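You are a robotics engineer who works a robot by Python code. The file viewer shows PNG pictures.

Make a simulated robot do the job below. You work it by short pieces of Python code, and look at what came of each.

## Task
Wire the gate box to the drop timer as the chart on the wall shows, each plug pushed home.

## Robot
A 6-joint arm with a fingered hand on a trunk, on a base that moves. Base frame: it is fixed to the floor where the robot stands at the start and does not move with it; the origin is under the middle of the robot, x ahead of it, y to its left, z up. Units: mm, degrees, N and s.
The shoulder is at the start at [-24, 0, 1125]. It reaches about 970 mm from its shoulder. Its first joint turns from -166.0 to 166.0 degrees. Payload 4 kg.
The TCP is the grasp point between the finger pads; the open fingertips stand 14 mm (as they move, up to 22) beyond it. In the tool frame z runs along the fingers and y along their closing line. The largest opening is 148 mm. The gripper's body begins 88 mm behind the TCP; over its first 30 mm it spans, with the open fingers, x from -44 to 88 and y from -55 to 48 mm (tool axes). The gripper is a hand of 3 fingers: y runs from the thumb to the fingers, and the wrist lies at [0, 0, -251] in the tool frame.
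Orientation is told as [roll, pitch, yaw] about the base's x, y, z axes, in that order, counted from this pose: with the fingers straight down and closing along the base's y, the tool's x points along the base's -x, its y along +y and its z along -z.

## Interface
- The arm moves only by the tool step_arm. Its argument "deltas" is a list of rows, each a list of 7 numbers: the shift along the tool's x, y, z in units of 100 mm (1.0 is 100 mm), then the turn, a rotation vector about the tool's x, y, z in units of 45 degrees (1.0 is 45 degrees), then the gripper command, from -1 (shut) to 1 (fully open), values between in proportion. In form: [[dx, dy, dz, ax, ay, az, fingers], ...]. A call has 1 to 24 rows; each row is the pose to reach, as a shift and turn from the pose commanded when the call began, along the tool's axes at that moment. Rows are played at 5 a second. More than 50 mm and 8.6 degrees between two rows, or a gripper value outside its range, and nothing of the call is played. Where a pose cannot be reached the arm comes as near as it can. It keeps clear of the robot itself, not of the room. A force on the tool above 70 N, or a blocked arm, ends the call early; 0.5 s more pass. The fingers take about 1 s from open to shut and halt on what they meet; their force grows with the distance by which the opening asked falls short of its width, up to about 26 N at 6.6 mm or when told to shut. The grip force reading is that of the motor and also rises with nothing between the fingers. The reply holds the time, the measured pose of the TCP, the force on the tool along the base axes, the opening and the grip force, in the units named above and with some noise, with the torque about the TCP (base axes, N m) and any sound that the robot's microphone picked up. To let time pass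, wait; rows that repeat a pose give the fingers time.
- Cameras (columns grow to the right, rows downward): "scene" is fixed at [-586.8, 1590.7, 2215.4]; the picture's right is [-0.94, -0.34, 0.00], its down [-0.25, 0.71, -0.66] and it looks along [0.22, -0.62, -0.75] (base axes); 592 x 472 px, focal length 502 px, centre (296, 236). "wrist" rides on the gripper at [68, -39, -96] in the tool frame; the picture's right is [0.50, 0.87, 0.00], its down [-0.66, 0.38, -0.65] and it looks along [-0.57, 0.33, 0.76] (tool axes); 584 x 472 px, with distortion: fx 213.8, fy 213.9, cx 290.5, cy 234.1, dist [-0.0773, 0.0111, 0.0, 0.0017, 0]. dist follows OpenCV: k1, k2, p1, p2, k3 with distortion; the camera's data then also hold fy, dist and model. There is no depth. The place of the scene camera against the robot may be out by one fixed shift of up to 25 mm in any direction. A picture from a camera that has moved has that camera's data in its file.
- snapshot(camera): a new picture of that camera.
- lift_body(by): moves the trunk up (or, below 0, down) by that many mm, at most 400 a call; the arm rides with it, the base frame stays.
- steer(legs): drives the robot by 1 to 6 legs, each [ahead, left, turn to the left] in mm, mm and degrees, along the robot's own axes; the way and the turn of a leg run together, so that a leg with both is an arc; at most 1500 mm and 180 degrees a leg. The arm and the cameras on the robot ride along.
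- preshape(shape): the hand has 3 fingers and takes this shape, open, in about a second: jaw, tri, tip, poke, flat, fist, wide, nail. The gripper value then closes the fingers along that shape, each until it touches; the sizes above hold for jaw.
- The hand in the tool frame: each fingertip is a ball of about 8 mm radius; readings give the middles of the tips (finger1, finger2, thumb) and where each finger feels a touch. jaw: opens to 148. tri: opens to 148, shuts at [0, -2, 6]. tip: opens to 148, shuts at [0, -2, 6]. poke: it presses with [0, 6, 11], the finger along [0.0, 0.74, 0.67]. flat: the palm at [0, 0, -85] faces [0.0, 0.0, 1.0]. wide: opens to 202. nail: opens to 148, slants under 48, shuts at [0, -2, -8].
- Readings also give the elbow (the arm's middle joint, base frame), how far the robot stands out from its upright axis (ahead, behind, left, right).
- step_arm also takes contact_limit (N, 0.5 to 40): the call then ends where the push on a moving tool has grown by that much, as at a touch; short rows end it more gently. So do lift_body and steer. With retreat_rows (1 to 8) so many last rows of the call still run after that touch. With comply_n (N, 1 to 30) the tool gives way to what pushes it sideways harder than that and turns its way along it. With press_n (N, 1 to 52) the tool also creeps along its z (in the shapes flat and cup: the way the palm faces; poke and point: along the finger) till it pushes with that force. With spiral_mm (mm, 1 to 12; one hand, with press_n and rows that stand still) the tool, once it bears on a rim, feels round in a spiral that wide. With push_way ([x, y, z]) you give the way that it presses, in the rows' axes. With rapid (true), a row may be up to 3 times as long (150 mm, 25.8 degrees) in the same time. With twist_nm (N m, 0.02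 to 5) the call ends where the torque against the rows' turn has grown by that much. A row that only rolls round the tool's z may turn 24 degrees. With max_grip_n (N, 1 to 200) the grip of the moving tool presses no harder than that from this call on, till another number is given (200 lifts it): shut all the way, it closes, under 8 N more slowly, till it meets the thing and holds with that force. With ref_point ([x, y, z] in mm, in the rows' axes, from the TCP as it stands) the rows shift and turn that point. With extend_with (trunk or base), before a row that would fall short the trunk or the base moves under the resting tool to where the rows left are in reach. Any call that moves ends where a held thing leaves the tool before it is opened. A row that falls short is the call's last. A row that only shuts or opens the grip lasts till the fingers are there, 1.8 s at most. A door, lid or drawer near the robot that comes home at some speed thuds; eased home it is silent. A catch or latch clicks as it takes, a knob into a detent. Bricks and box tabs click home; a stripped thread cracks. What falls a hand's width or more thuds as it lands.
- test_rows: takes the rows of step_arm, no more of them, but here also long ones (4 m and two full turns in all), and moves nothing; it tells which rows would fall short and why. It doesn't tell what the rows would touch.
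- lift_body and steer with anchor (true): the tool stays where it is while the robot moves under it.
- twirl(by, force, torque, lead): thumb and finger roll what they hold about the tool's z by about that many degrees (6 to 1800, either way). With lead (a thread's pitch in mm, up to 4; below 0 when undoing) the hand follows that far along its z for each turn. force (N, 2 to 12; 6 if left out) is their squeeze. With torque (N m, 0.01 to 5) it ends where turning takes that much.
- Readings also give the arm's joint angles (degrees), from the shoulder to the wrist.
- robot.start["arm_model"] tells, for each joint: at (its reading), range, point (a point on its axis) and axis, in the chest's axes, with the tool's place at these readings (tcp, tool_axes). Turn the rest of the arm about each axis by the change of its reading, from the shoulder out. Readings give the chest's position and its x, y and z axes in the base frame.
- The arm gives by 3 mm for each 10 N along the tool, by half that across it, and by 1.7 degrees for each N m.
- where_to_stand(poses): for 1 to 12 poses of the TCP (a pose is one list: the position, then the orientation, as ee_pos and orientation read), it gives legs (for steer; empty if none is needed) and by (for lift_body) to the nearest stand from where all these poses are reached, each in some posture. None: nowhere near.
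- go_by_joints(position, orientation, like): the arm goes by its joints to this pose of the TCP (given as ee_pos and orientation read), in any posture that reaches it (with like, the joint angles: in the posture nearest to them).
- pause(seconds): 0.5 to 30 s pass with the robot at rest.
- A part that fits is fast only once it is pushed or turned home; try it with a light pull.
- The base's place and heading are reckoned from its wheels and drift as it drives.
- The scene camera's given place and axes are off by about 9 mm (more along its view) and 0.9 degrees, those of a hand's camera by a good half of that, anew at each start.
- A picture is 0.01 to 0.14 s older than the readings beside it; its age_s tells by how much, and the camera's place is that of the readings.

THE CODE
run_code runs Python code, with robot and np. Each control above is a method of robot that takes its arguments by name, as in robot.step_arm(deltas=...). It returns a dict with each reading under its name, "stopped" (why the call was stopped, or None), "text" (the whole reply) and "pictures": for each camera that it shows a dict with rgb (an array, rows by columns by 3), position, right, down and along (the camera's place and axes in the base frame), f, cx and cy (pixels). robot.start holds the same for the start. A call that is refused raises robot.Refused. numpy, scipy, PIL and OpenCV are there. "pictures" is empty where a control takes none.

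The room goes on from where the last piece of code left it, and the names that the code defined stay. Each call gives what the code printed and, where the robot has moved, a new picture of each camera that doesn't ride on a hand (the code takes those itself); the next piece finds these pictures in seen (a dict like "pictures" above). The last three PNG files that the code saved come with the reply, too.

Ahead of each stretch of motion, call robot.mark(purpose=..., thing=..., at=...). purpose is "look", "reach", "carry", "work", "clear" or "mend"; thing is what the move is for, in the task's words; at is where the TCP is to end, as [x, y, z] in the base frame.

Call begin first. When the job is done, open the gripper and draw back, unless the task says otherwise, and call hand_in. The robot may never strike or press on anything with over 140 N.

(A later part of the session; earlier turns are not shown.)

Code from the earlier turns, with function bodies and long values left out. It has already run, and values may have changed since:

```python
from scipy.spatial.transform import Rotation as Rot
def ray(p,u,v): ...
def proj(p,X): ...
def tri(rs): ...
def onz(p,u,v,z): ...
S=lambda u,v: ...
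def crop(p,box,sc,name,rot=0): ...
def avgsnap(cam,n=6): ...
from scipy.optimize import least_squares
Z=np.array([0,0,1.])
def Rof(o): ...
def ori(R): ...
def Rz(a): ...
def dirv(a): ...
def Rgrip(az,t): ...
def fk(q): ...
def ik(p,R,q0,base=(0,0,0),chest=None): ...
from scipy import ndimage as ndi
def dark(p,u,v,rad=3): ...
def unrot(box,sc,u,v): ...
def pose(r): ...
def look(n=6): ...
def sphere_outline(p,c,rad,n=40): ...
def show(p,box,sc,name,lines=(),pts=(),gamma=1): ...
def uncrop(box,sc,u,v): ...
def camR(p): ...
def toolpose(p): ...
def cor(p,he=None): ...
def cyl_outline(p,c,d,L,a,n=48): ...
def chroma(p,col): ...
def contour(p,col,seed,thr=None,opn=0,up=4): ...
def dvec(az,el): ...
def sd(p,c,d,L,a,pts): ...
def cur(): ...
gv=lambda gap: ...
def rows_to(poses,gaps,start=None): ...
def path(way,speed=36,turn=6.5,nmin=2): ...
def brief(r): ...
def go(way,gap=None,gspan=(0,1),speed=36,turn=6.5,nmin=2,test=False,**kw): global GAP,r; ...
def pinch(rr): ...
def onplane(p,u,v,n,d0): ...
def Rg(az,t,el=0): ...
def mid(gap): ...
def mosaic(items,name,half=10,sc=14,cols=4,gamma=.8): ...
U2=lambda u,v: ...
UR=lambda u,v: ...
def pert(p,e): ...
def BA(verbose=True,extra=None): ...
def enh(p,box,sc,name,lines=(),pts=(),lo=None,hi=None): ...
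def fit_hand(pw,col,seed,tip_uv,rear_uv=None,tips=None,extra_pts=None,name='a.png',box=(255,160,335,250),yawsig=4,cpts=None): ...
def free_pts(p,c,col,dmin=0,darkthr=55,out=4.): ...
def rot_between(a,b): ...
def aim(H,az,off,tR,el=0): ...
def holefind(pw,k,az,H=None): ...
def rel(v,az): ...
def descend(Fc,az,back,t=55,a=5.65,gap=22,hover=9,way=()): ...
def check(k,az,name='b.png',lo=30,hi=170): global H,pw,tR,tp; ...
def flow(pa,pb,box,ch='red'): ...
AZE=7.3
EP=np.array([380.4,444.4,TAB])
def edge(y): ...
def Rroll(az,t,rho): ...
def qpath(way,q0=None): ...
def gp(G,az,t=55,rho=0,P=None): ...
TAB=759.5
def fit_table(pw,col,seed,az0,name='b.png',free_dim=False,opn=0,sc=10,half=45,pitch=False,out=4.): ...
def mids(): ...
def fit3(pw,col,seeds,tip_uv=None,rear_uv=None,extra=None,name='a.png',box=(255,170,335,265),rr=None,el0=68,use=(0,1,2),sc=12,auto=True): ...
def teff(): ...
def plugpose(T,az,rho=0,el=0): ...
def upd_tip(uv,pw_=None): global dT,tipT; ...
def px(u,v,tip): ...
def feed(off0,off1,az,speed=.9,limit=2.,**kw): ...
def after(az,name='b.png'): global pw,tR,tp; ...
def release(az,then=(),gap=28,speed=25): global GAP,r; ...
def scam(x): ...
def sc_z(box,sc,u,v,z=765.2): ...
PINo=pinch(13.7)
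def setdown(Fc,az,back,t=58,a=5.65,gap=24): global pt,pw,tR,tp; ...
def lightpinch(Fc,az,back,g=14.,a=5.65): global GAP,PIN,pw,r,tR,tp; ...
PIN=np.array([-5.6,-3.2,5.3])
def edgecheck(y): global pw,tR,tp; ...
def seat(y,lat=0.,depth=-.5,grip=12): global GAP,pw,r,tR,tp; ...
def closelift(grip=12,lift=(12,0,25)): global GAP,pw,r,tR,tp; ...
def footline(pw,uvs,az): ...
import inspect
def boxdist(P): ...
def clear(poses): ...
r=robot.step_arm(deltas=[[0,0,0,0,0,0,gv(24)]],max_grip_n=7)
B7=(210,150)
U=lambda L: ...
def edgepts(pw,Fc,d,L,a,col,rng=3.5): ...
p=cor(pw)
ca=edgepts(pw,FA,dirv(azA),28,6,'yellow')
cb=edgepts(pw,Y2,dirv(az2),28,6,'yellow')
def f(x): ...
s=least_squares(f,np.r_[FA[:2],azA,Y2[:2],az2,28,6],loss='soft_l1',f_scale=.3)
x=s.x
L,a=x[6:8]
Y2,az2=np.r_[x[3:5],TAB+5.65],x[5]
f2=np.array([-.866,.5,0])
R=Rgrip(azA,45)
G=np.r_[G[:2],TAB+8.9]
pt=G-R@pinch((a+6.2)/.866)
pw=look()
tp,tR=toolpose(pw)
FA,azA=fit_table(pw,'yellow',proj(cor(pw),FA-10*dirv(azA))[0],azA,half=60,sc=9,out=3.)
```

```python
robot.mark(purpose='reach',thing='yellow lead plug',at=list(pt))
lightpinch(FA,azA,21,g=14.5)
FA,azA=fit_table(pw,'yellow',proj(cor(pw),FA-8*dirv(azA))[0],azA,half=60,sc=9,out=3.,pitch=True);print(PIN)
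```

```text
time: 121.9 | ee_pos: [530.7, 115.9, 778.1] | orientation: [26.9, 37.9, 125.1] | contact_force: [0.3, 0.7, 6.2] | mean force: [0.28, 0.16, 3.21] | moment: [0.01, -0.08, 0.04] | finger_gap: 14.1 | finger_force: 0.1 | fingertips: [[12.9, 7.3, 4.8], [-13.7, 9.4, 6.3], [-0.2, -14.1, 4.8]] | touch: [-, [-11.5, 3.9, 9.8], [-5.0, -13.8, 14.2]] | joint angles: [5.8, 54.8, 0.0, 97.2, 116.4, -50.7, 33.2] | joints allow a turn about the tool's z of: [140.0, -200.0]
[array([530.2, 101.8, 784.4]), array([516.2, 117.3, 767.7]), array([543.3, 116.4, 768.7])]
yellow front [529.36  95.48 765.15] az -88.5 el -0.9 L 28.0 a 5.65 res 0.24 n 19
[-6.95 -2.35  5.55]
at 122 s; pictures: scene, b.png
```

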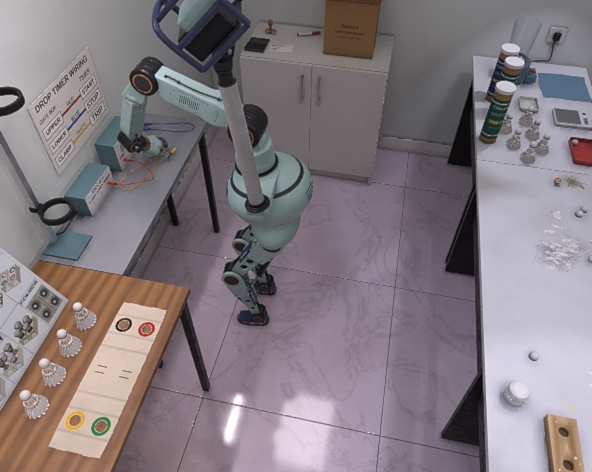

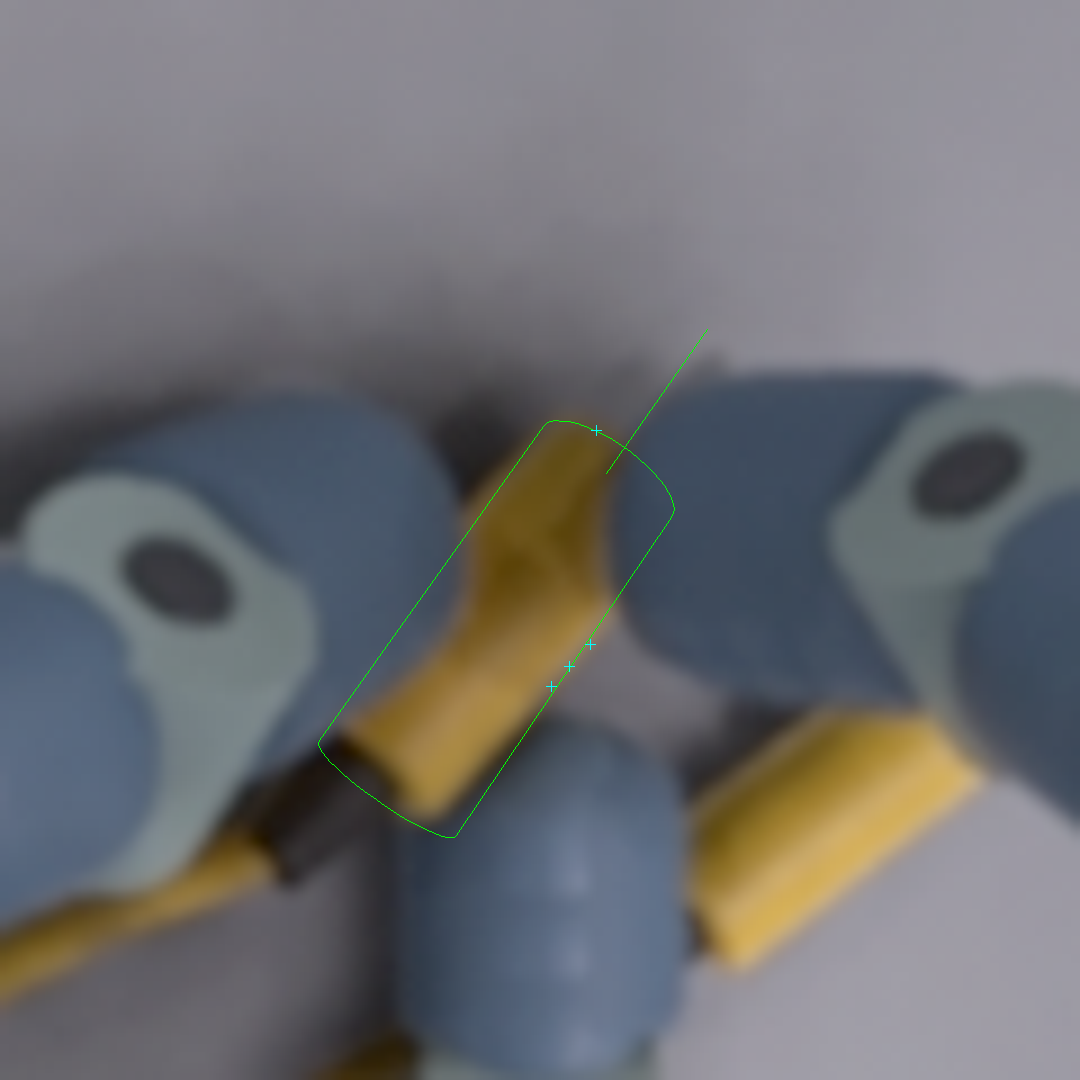

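```python
azA=-94.3
tp,tR=cur()
robot.mark(purpose='carry',thing='yellow lead plug to the bench edge for a firm grip',at=list(tp+[-4,0,20]))
go([(tp+[0,0,8],tR),(tp+[-4,0,22],tR)],speed=5,nmin=4)
pw=look();tp,tR=toolpose(pw);show(pw,(210,150,370,310),7,'a.png',gamma=.7);print(mids(),tp+tR@mids())
```

```text
time: 123.6 | ee_pos: [526.5, 115.1, 797.8] | orientation: [26.9, 37.9, 125.0] | contact_force: [0.5, 0.2, 0.4] | moment: [0.02, 0.01, 0.01] | finger_gap: 14.5 | finger_force: 0.0 | fingertips: [[12.9, 7.3, 4.8], [-13.7, 7.1, 6.5], [-0.2, -15.1, 5.4]] | joint angles: [5.9, 51.8, 0.0, 99.6, 116.9, -50.9, 32.3] | joints allow a turn about the tool's z of: [140.0, -200.0]
[-6.95 -4.    5.95] [526.73 116.79 787.16]
at 124 s; pictures: scene, a.png
```

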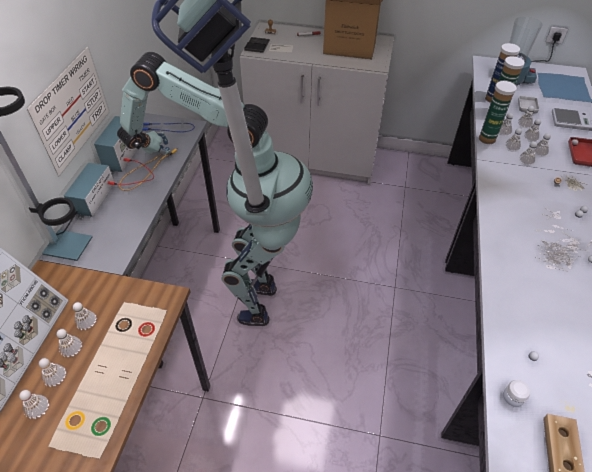

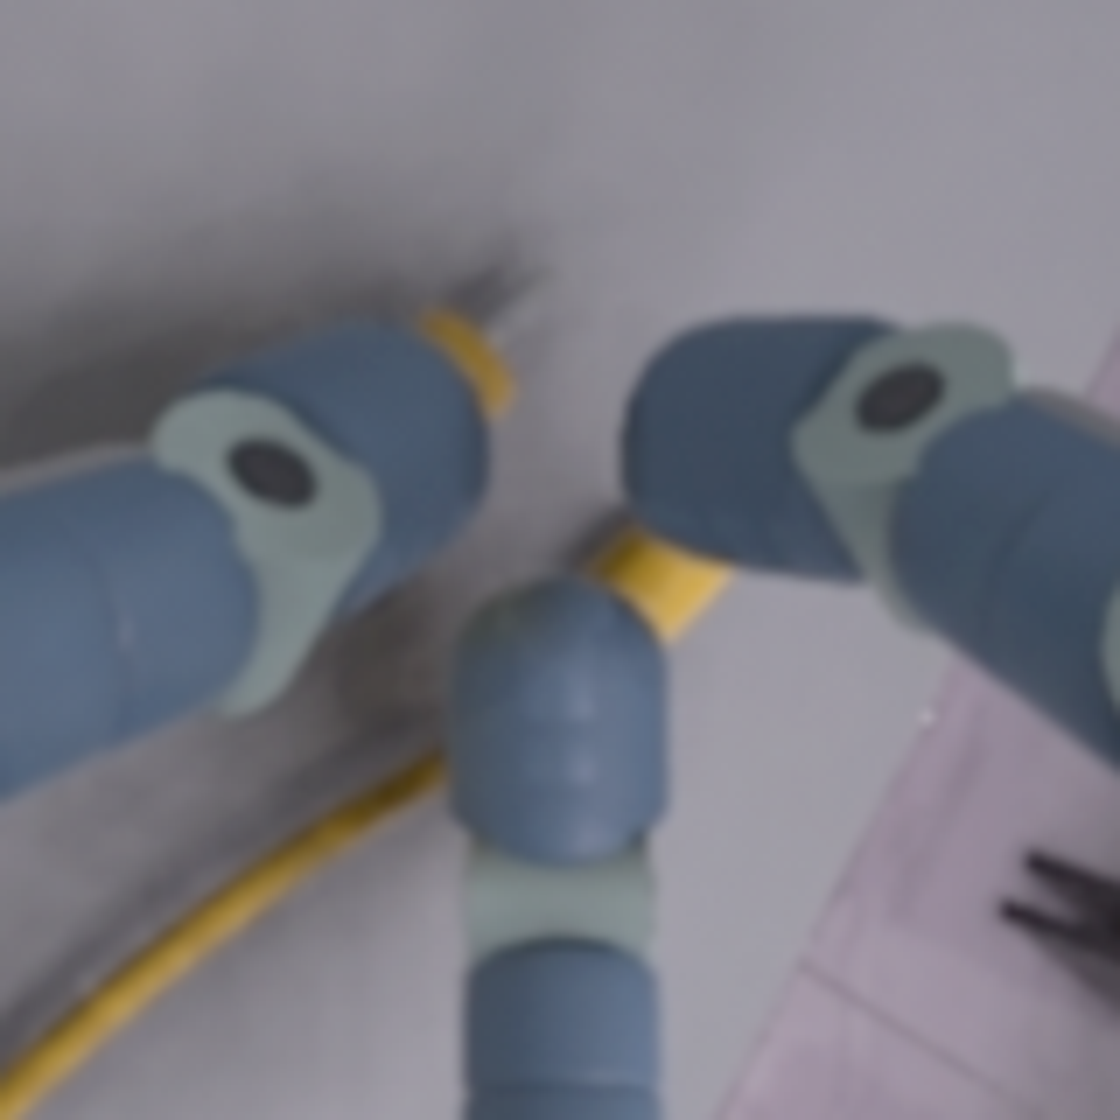

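```python
robot.mark(purpose='mend',thing='yellow lead plug',at=list(cur()[0]+[5,0,-8]))
tp,tR=cur()
go([gp(np.r_[(FA-21*dirv(azA))[:2],780]+[1.5,0,0],azA,52,P=PINo)],gap=24,speed=5,turn=4,nmin=3)
pw=look(10);tp,tR=toolpose(pw);p=cor(pw)
show(pw,(210,150,370,310),7,'a.png',gamma=.7);show(pw,(0,100,400,472),3,'b.png',gamma=.8)
print([(tp+tR@np.array(t_)).round(1) for t_ in r['fingertips']])
```

```text
time: 124.7 | ee_pos: [532.6, 115.8, 790.4] | orientation: [32.8, 42.5, 129.0] | contact_force: [-0.1, -0.2, -0.2] | moment: [-0.01, -0.05, -0.01] | finger_gap: 22.6 | finger_force: 0.0 | fingertips: [[17.9, 9.8, 6.3], [-16.9, 10.6, 5.9], [0.0, -19.4, 6.5]] | joint angles: [3.6, 56.4, 0.0, 95.5, 114.8, -57.6, 35.2] | joints allow a turn about the tool's z of: [130.0, -200.0]
[array([531.8, 100.2, 802.1]), array([515. , 120.3, 779.1]), array([549.3, 117.4, 778.2])]
at 125 s; pictures: scene, a.png, b.png
```

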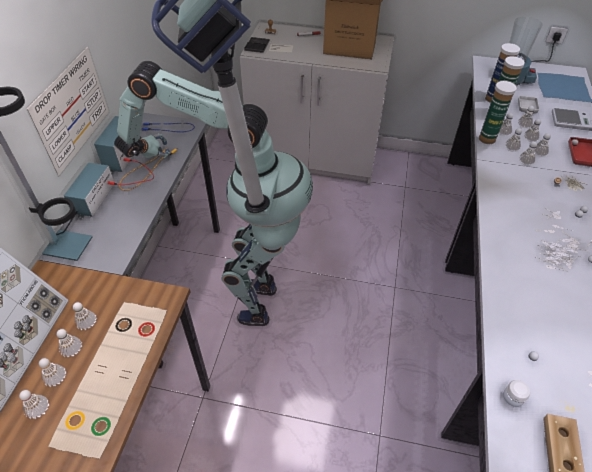

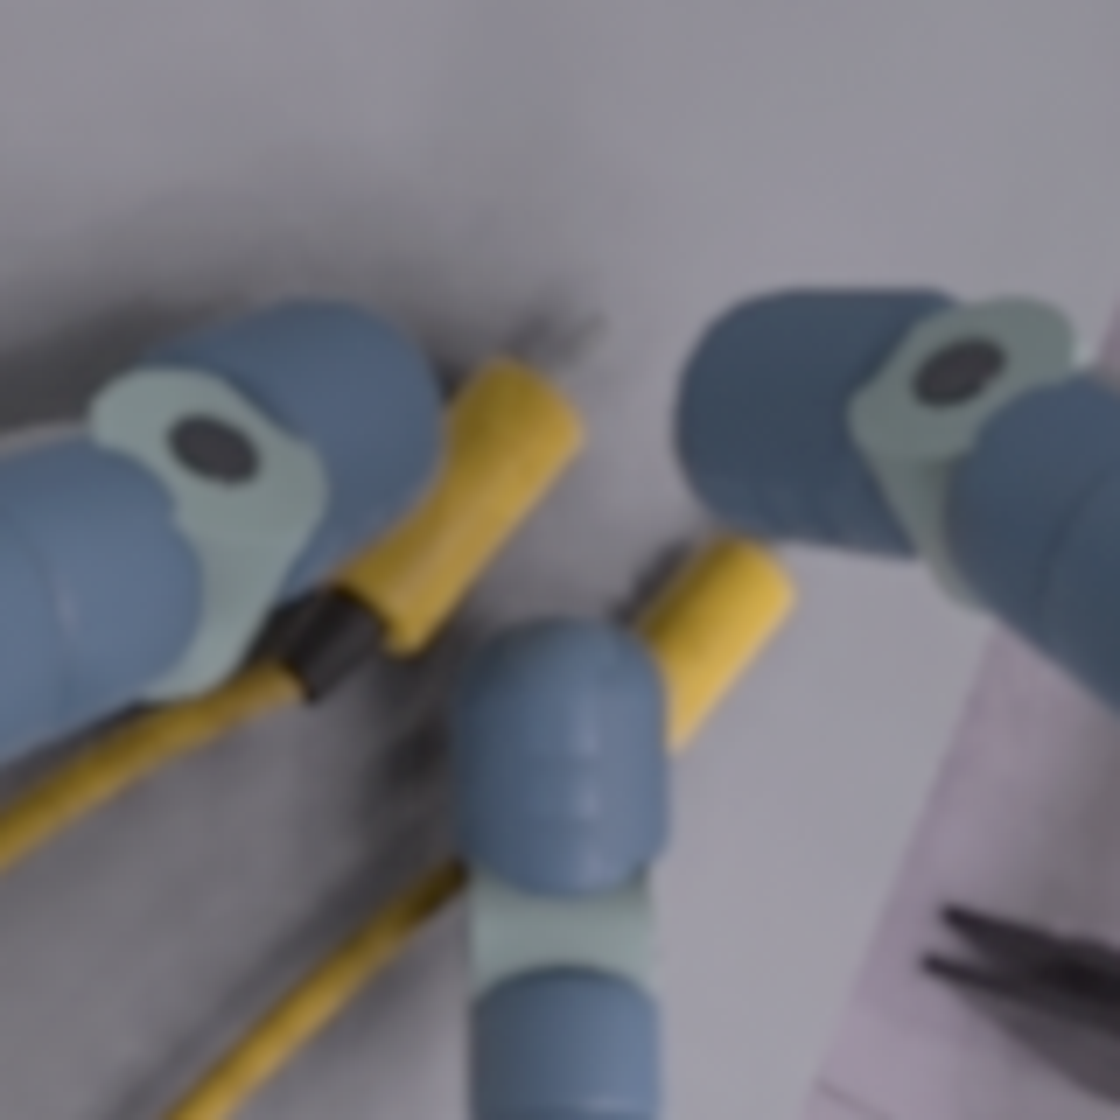

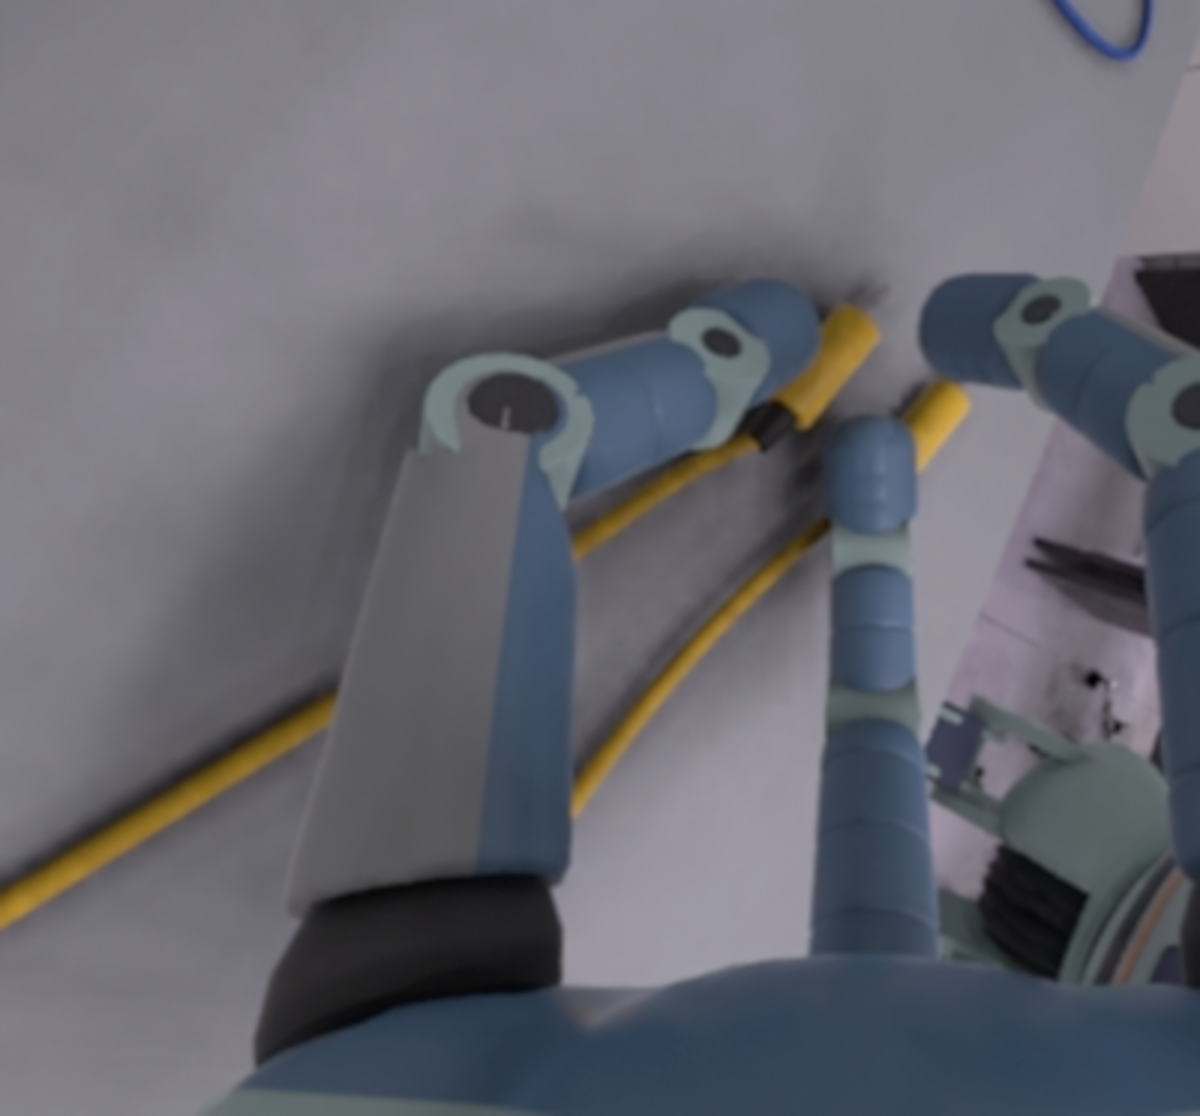

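```python
FA,azA=fit_table(pw,'yellow',uncrop(B7,7,500,450),-94,half=40,sc=12,out=3.)
Y2,az2=fit_table(pw,'yellow',uncrop(B7,7,720,620),-108,name='a.png',half=40,sc=12,out=3.)
for uv in[(455,880),(380,940),(300,1010),(200,1110)]: print(onz(p,*uncrop(B7,7,*uv),762.5))
for uv in[(290,670),(200,715),(100,775),(5,840)]: print('own',onz(p,*uncrop(B7,7,*uv),762.5))
print('y2 relief end',Y2-38*dirv(az2))
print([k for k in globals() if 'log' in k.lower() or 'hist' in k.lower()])
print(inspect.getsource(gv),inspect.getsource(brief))
```

```text
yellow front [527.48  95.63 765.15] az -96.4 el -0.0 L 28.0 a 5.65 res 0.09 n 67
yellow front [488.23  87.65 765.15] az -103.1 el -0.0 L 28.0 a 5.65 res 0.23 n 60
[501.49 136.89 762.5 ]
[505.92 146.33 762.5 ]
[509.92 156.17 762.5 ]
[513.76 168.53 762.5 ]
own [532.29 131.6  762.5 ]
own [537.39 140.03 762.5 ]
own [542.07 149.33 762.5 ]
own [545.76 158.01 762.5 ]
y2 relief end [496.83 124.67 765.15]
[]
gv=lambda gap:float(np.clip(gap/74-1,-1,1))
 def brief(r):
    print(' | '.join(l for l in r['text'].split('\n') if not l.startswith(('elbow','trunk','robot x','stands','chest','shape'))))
at 125 s; pictures: b.png, a.png
```

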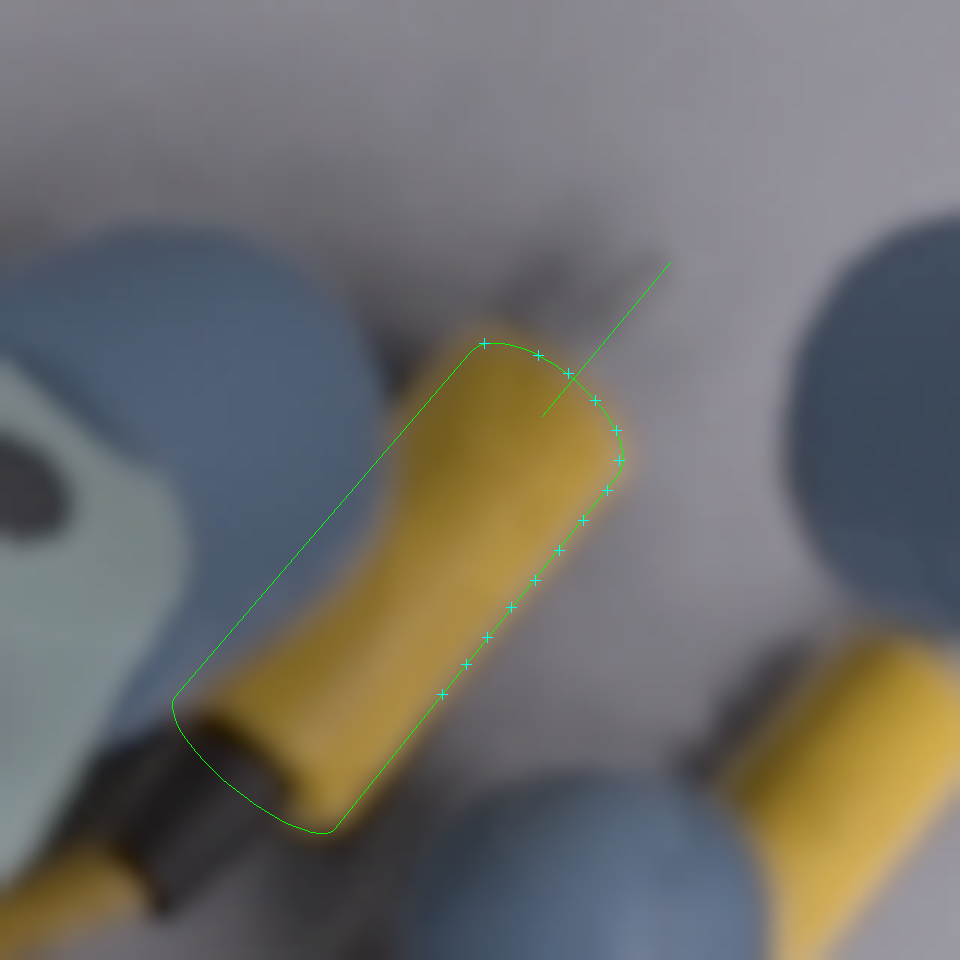

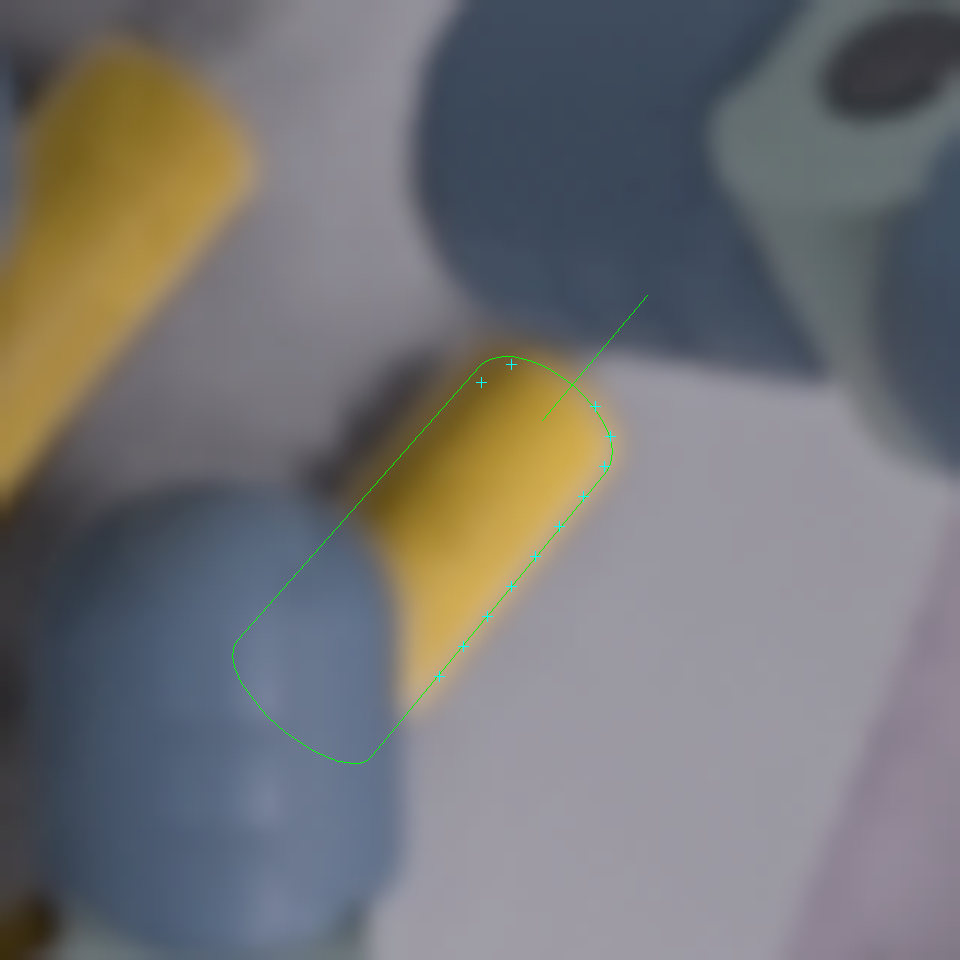

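```python
dA,lA=dirv(azA),dirv(azA+90)
G=FA-21*dA
def tipsat(G,z,rr,t,az): return gp(np.r_[G[:2],z],az,t,P=pinch(rr))
w1=tipsat(G+5*dA+1*lA,771.8,20,50,azA);w2=tipsat(G+4*dA-12*lA,771.5,36,50,azA)
robot.mark(purpose='mend',thing='move the neighbouring yellow plug aside',at=list(w2[0]))
go([w1,w2],gap=48,gspan=(.38,1),speed=3.5,turn=4,contact_limit=4)
pw=look();tp,tR=toolpose(pw);print([(tp+tR@np.array(t_)).round(1) for t_ in r['fingertips']]);show(pw,(210,150,370,310),7,'a.png',gamma=.7)
```

```text
time: 127.0 | ee_pos: [515.3, 105.0, 788.7] | orientation: [30.8, 41.7, 125.8] | contact_force: [-0.3, -0.4, 0.2] | moment: [-0.03, 0.03, -0.01] | finger_gap: 47.0 | finger_force: 0.2 | fingertips: [[28.4, 15.8, 6.2], [-27.3, 15.8, 5.8], [0.0, -32.7, 6.2]] | joint angles: [5.4, 54.9, 0.0, 98.8, 114.4, -55.2, 37.2] | joints allow a turn about the tool's z of: [130.0, -210.0]
[array([514.7,  80.8, 809. ]), array([490.3, 114.9, 772.3]), array([545.7, 109.1, 771.6])]
at 127 s; pictures: scene, a.png
```

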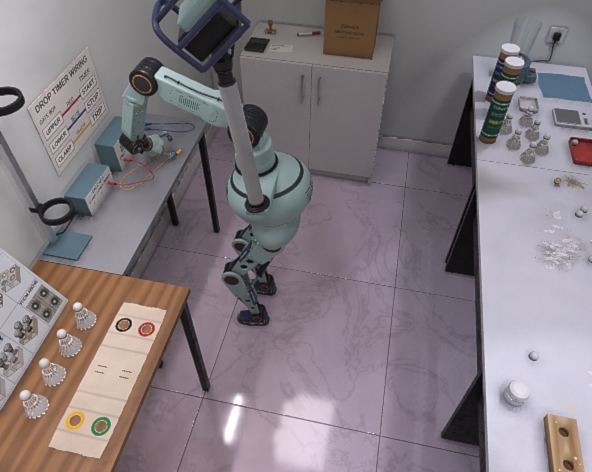

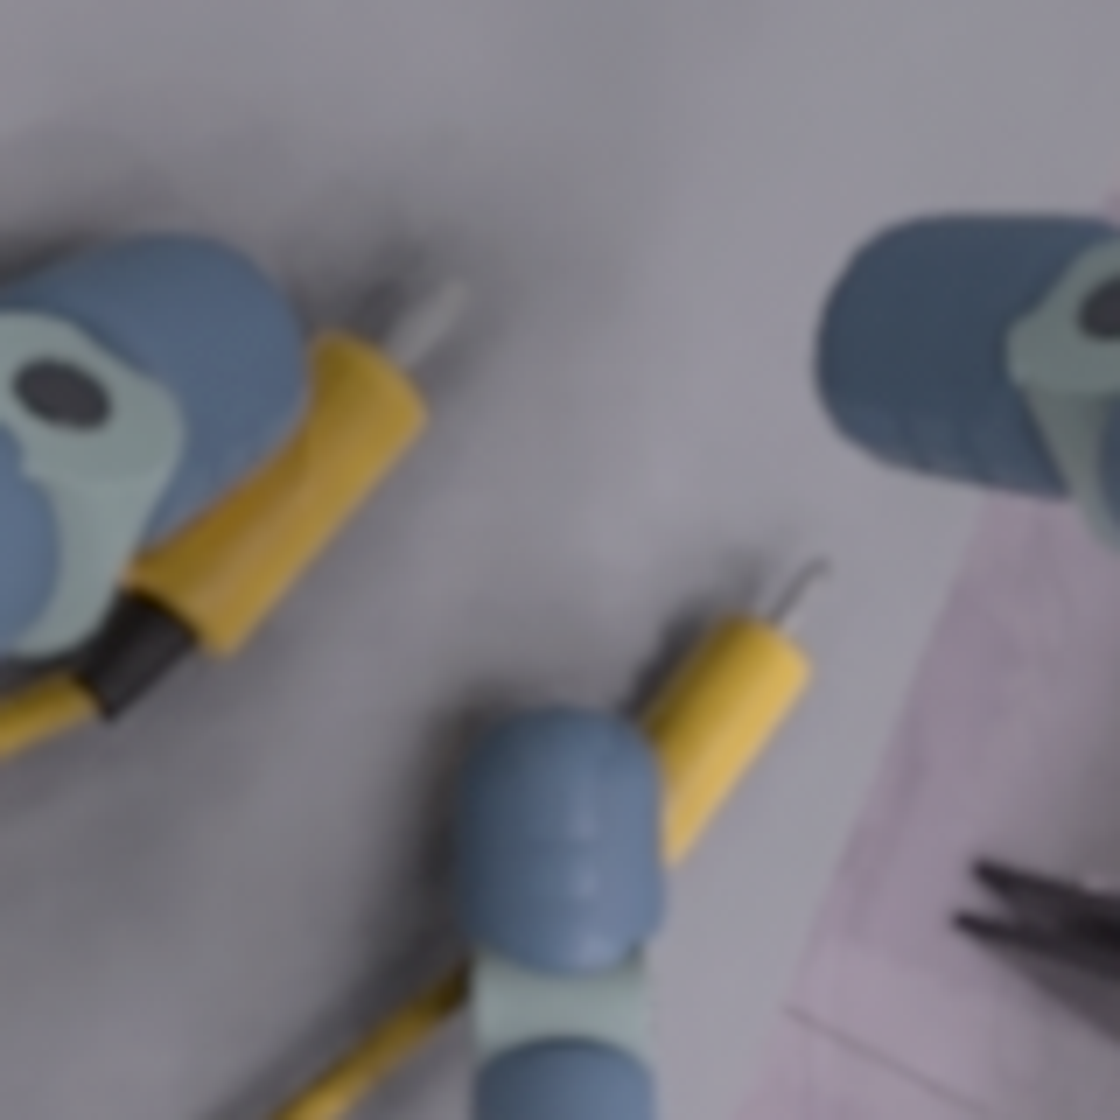

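```python
p=cor(pw)
Y2,az2=fit_table(pw,'yellow',uncrop(B7,7,740,700),-100,name='a.png',half=40,sc=10,out=3.)
FA,azA=fit_table(pw,'yellow',uncrop(B7,7,340,450),-96,half=40,sc=10,out=3.)
for uv in[(455,985),(380,1040),(300,1105)]: print(onz(p,*uncrop(B7,7,*uv),762.5))
print('y2 relief end',Y2-38*dirv(az2),'y1 tip',onz(p,*uncrop(B7,7,466,284),765.5),FA+14*dirv(azA))
```

```text
yellow front [466.86  85.   765.15] az -100.8 el -0.0 L 28.0 a 5.65 res 0.18 n 79
yellow front [529.33  96.88 765.15] az -96.4 el 0.0 L 28.0 a 5.65 res 0.20 n 96
[480.75 136.05 762.5 ]
[485.8  144.64 762.5 ]
[490.4  153.71 762.5 ]
y2 relief end [474.   122.33 765.15] y1 tip [527.51  82.98 765.5 ] [527.77  82.96 765.15]
at 127 s; pictures: a.png, b.png
```

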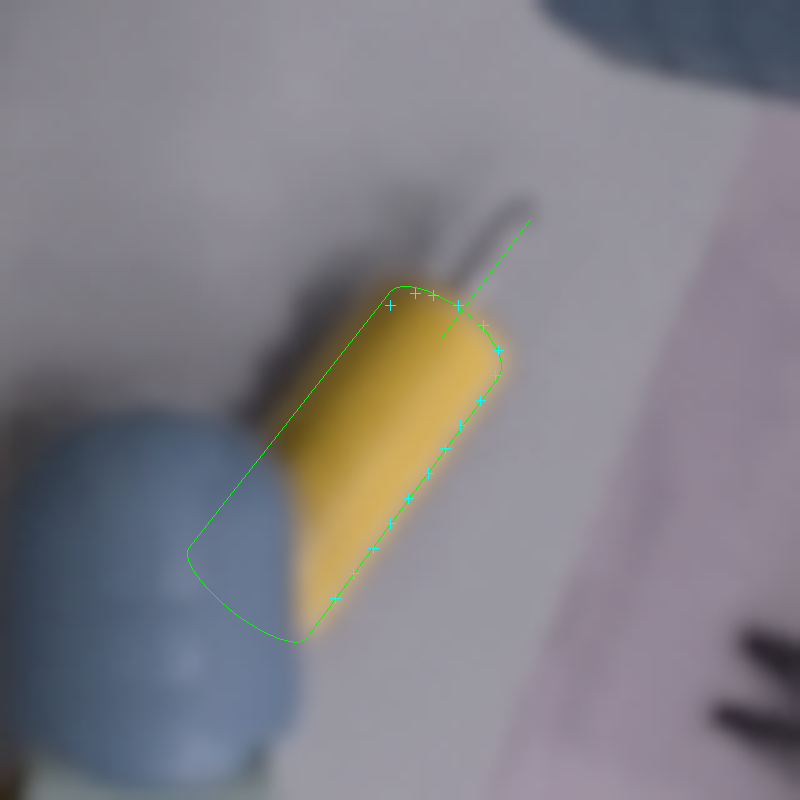

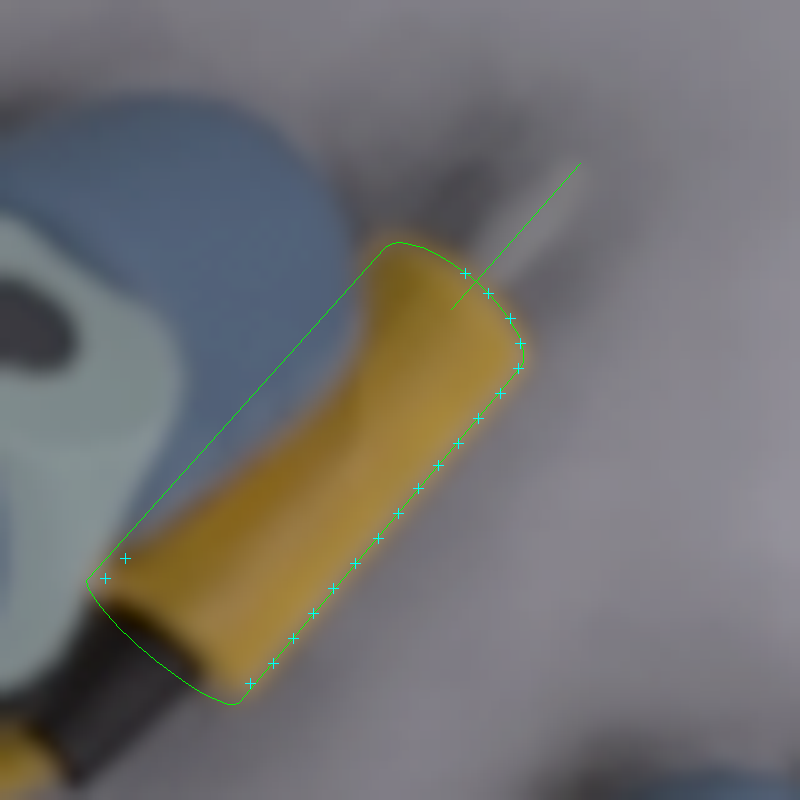

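```python
FA=FA+[-.6,-.5,0]
R=Rgrip(azA,57);G=FA-21*dirv(azA);G=np.r_[G[:2],TAB+8.9];pt=G-R@pinch((a+6.2)/.866)
robot.mark(purpose='reach',thing='yellow lead plug',at=list(pt))
tp,tR=cur()
go([(tp+[7,3,6],Rgrip(azA,53)),(pt+[0,0,13],R)],gap=24,gspan=(.15,.75),speed=5,turn=3,nmin=5)
go([(pt+[0,0,-1.5],R)],speed=4,turn=3,contact_limit=3)
pw=look();tp,tR=toolpose(pw);print('off',rel(tp-pt,azA),[(tp+tR@np.array(t_)).round(1) for t_ in r['fingertips']])
FA,azA=fit_table(pw,'yellow',proj(cor(pw),FA-10*dirv(azA))[0],azA,half=60,sc=9,out=3.)
```

```text
time: 128.7 | ee_pos: [530.6, 116.3, 791.7] | orientation: [37.8, 46.9, 130.3] | contact_force: [0.5, 0.2, 0.8] | moment: [-0.01, 0.03, 0.02] | finger_gap: 25.6 | finger_force: 0.1 | fingertips: [[13.4, 8.1, 4.6], [-12.7, 8.2, 3.7], [0.1, -18.1, 5.8]] | joint angles: [2.2, 59.5, 0.0, 92.1, 115.1, -64.1, 37.5] | joints allow a turn about the tool's z of: [130.0, -210.0]
time: 130.3 | ee_pos: [531.8, 118.9, 779.3] | orientation: [37.5, 46.4, 130.1] | contact_force: [-1.0, 0.0, 1.3] | moment: [-0.02, -0.01, 0.03] | finger_gap: 23.6 | finger_force: 0.0 | fingertips: [[17.2, 10.7, 5.6], [-17.3, 10.3, 6.4], [0.1, -19.5, 5.9]] | touch: [-, -, [-5.3, -21.0, 15.1]] | joint angles: [2.2, 60.9, 0.0, 91.0, 115.3, -63.6, 37.5] | joints allow a turn about the tool's z of: [130.0, -210.0] | stopped in row 5: the force on the tool changed by as much as was asked; the commanded pose now lies on the row's line, as far along as the tool got
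off [-0.76  0.26  1.94] [array([529.1, 103.6, 793.3]), array([514.1, 121.2, 767.7]), array([548.4, 117.6, 768.1])]
yellow front [528.74  95.16 765.15] az -95.5 el -0.0 L 28.0 a 5.65 res 0.11 n 89
at 130 s; pictures: scene, b.png
```

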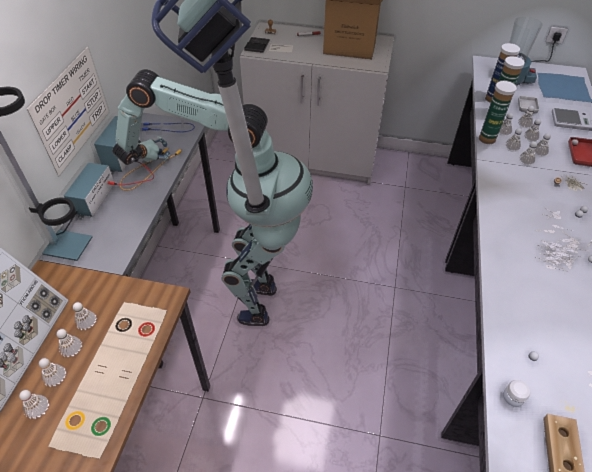

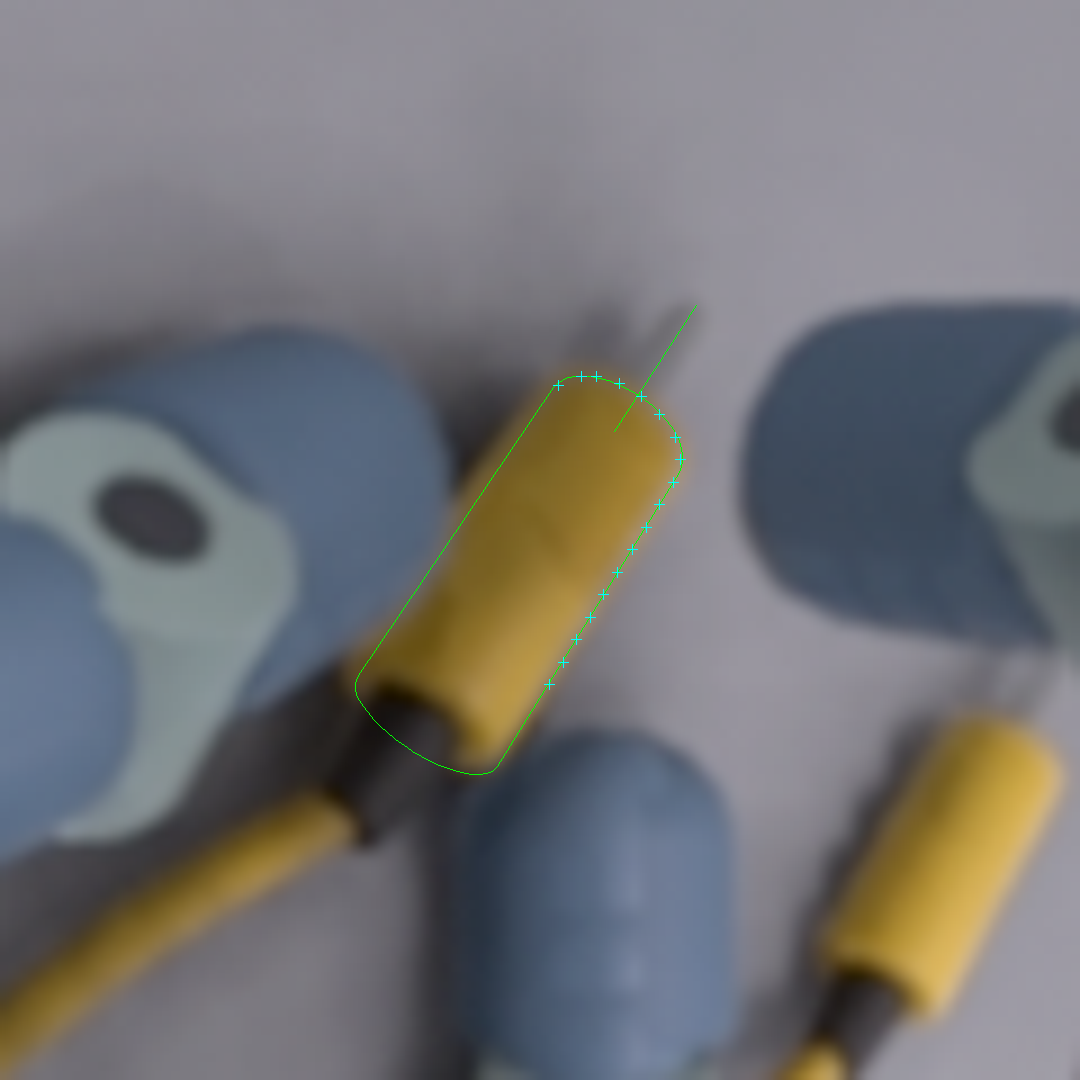

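```python
lightpinch(FA+[.4,0,0],azA,21,g=14.2)
show(pw,(210,150,370,310),7,'a.png',gamma=.7);print(PIN)
```

```text
time: 133.3 | ee_pos: [531.2, 117.7, 775.0] | orientation: [37.4, 46.7, 130.0] | contact_force: [0.6, 0.4, 7.3] | mean force: [0.82, 0.08, 3.44] | moment: [-0.04, -0.09, 0.0] | finger_gap: 13.2 | finger_force: 2.1 | fingertips: [[8.5, 5.1, 2.8], [-9.3, 8.8, 4.2], [0.0, -12.0, 5.3]] | touch: [-, [-8.1, 3.6, 5.9], [-4.6, -10.4, 10.5]] | joint angles: [2.3, 61.5, 0.0, 90.6, 114.9, -63.5, 38.0] | joints allow a turn about the tool's z of: [130.0, -210.0]
[array([531.3, 108.9, 781.5]), array([520. , 116.4, 769.3]), array([542.6, 114.2, 766.8])]
[-4.65 -1.6   4.75]
at 134 s; pictures: scene, a.png
```

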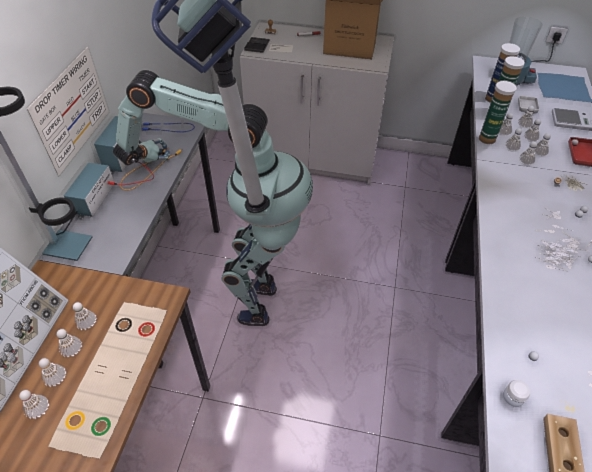

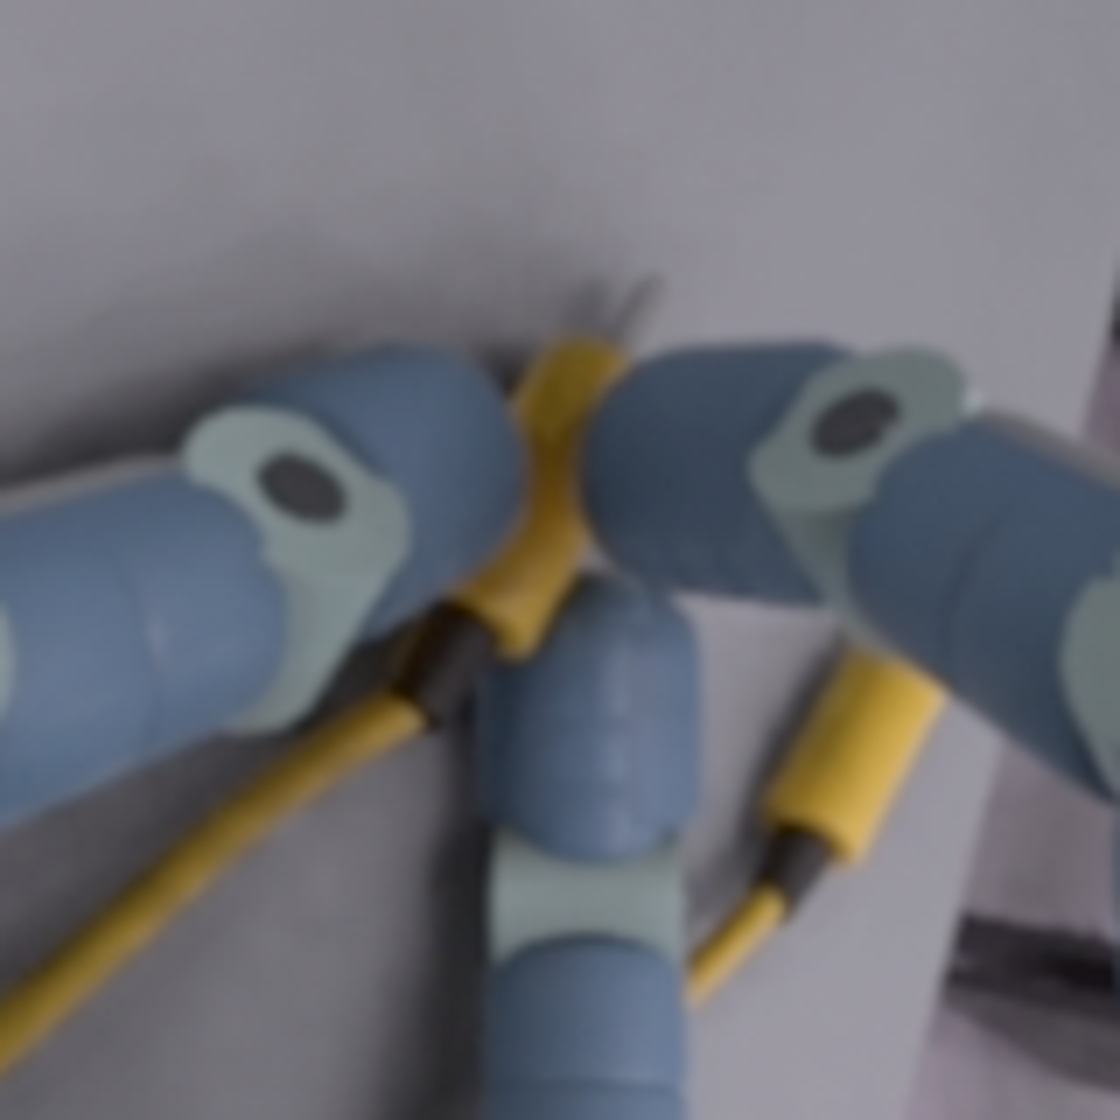

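```python
FD=[np.array([.866,.5,0]),np.array([-.866,.5,0]),np.array([0,-1.,0])]
def links(p_,R_,r0=13):
    return np.array([p_+R_@(rr*f_+z_*Z) for f_ in FD[1:] for rr,z_ in((r0,5),(r0+16,-10),(r0*.6+39,-42))])
def lowest(poses):
    for p_,R_ in poses:
        Lk=links(p_,R_);ins=(Lk-EP)@dirv(AZE);print((p_+R_@PIN).round(),'bottom',(Lk[:,2]-TAB-[8,9,11]*2).round(),'inside',ins.round())
PIN=np.array([-5.4,-2.8,5.2]);azE=AZE-90;rho=35;u_=Rot.from_rotvec(dirv(azE)*np.radians(rho)).apply(Z);yE=112
W=[gp([530,116,783],-95,57),gp([485,114,790],-89,58,5),gp([447,113,786],-84,58,20),gp(edge(yE)+u_*(a+3.5+9),azE,58,rho)]
ps=go(W,speed=16,turn=6,test=True);lowest(ps)
```

```text
11 every row is in reach
fingertips at the last pose, as now bent (base frame): [[404.0, 100.0, 787.0], [399.0, 108.0, 767.0], [420.0, 112.0, 781.0]]
[532. 116. 776.] bottom [ 8.  8. 16.  8.  8. 16.] inside [ 98.  88.  80. 119. 137. 159.]
[528. 116. 784.] bottom [17. 17. 25. 17. 17. 25.] inside [ 94.  84.  75. 116. 133. 155.]
[516. 115. 788.] bottom [19. 19. 27. 20. 21. 30.] inside [ 82.  71.  61. 104. 121. 141.]
[498. 115. 790.] bottom [21. 20. 27. 23. 24. 32.] inside [ 64.  53.  41.  87. 102. 121.]
[483. 114. 790.] bottom [21. 20. 26. 23. 25. 34.] inside [ 49.  37.  24.  71.  86. 104.]
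[469. 114. 789.] bottom [19. 17. 21. 24. 26. 37.] inside [35. 23.  8. 57. 72. 88.]
[456. 113. 787.] bottom [17. 13. 16. 23. 27. 38.] inside [23. 10. -6. 44. 58. 71.]
[443. 113. 785.] bottom [14.  9. 10. 22. 27. 39.] inside [ 10.  -3. -20.  31.  44.  55.]
[430. 112. 782.] bottom [ 9.  3.  2. 19. 26. 39.] inside [ -2. -15. -32.  18.  30.  40.]
[418. 111. 777.] bottom [ 4. -4. -6. 16. 23. 38.] inside [-14. -26. -44.   5.  16.  24.]
[413. 111. 775.] bottom [  1.  -7. -10.  14.  22.  36.] inside [-19. -31. -49.  -1.  10.  17.]
at 134 s; pictures: scene
```

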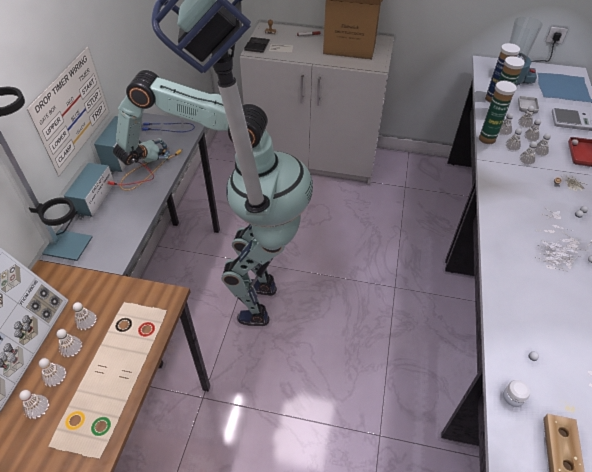

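```python
robot.mark(purpose='carry',thing='yellow lead plug to the bench edge for a firm grip',at=list(W[-1][0]))
go(W,speed=16,turn=6)
edgecheck(yE)
```

```text
time: 136.0 | ee_pos: [435.5, 113.0, 790.9] | orientation: [6.0, 60.5, 117.0] | contact_force: [-0.1, -0.1, 0.0] | moment: [0.02, 0.03, -0.01] | finger_gap: 14.2 | finger_force: 0.1 | fingertips: [[13.1, 8.0, 5.7], [-12.9, 7.0, 5.7], [-0.2, -14.8, 5.4]] | joint angles: [-0.6, 55.6, 0.0, 127.6, 74.3, -63.1, 98.5] | joints allow a turn about the tool's z of: [70.0, -270.0] | stopped in row 10: the held thing left the tool; the commanded pose is now the measured one
mid-ridge along u 7.6 lateral(left) 25.8
at 136 s; pictures: scene, a.png
```

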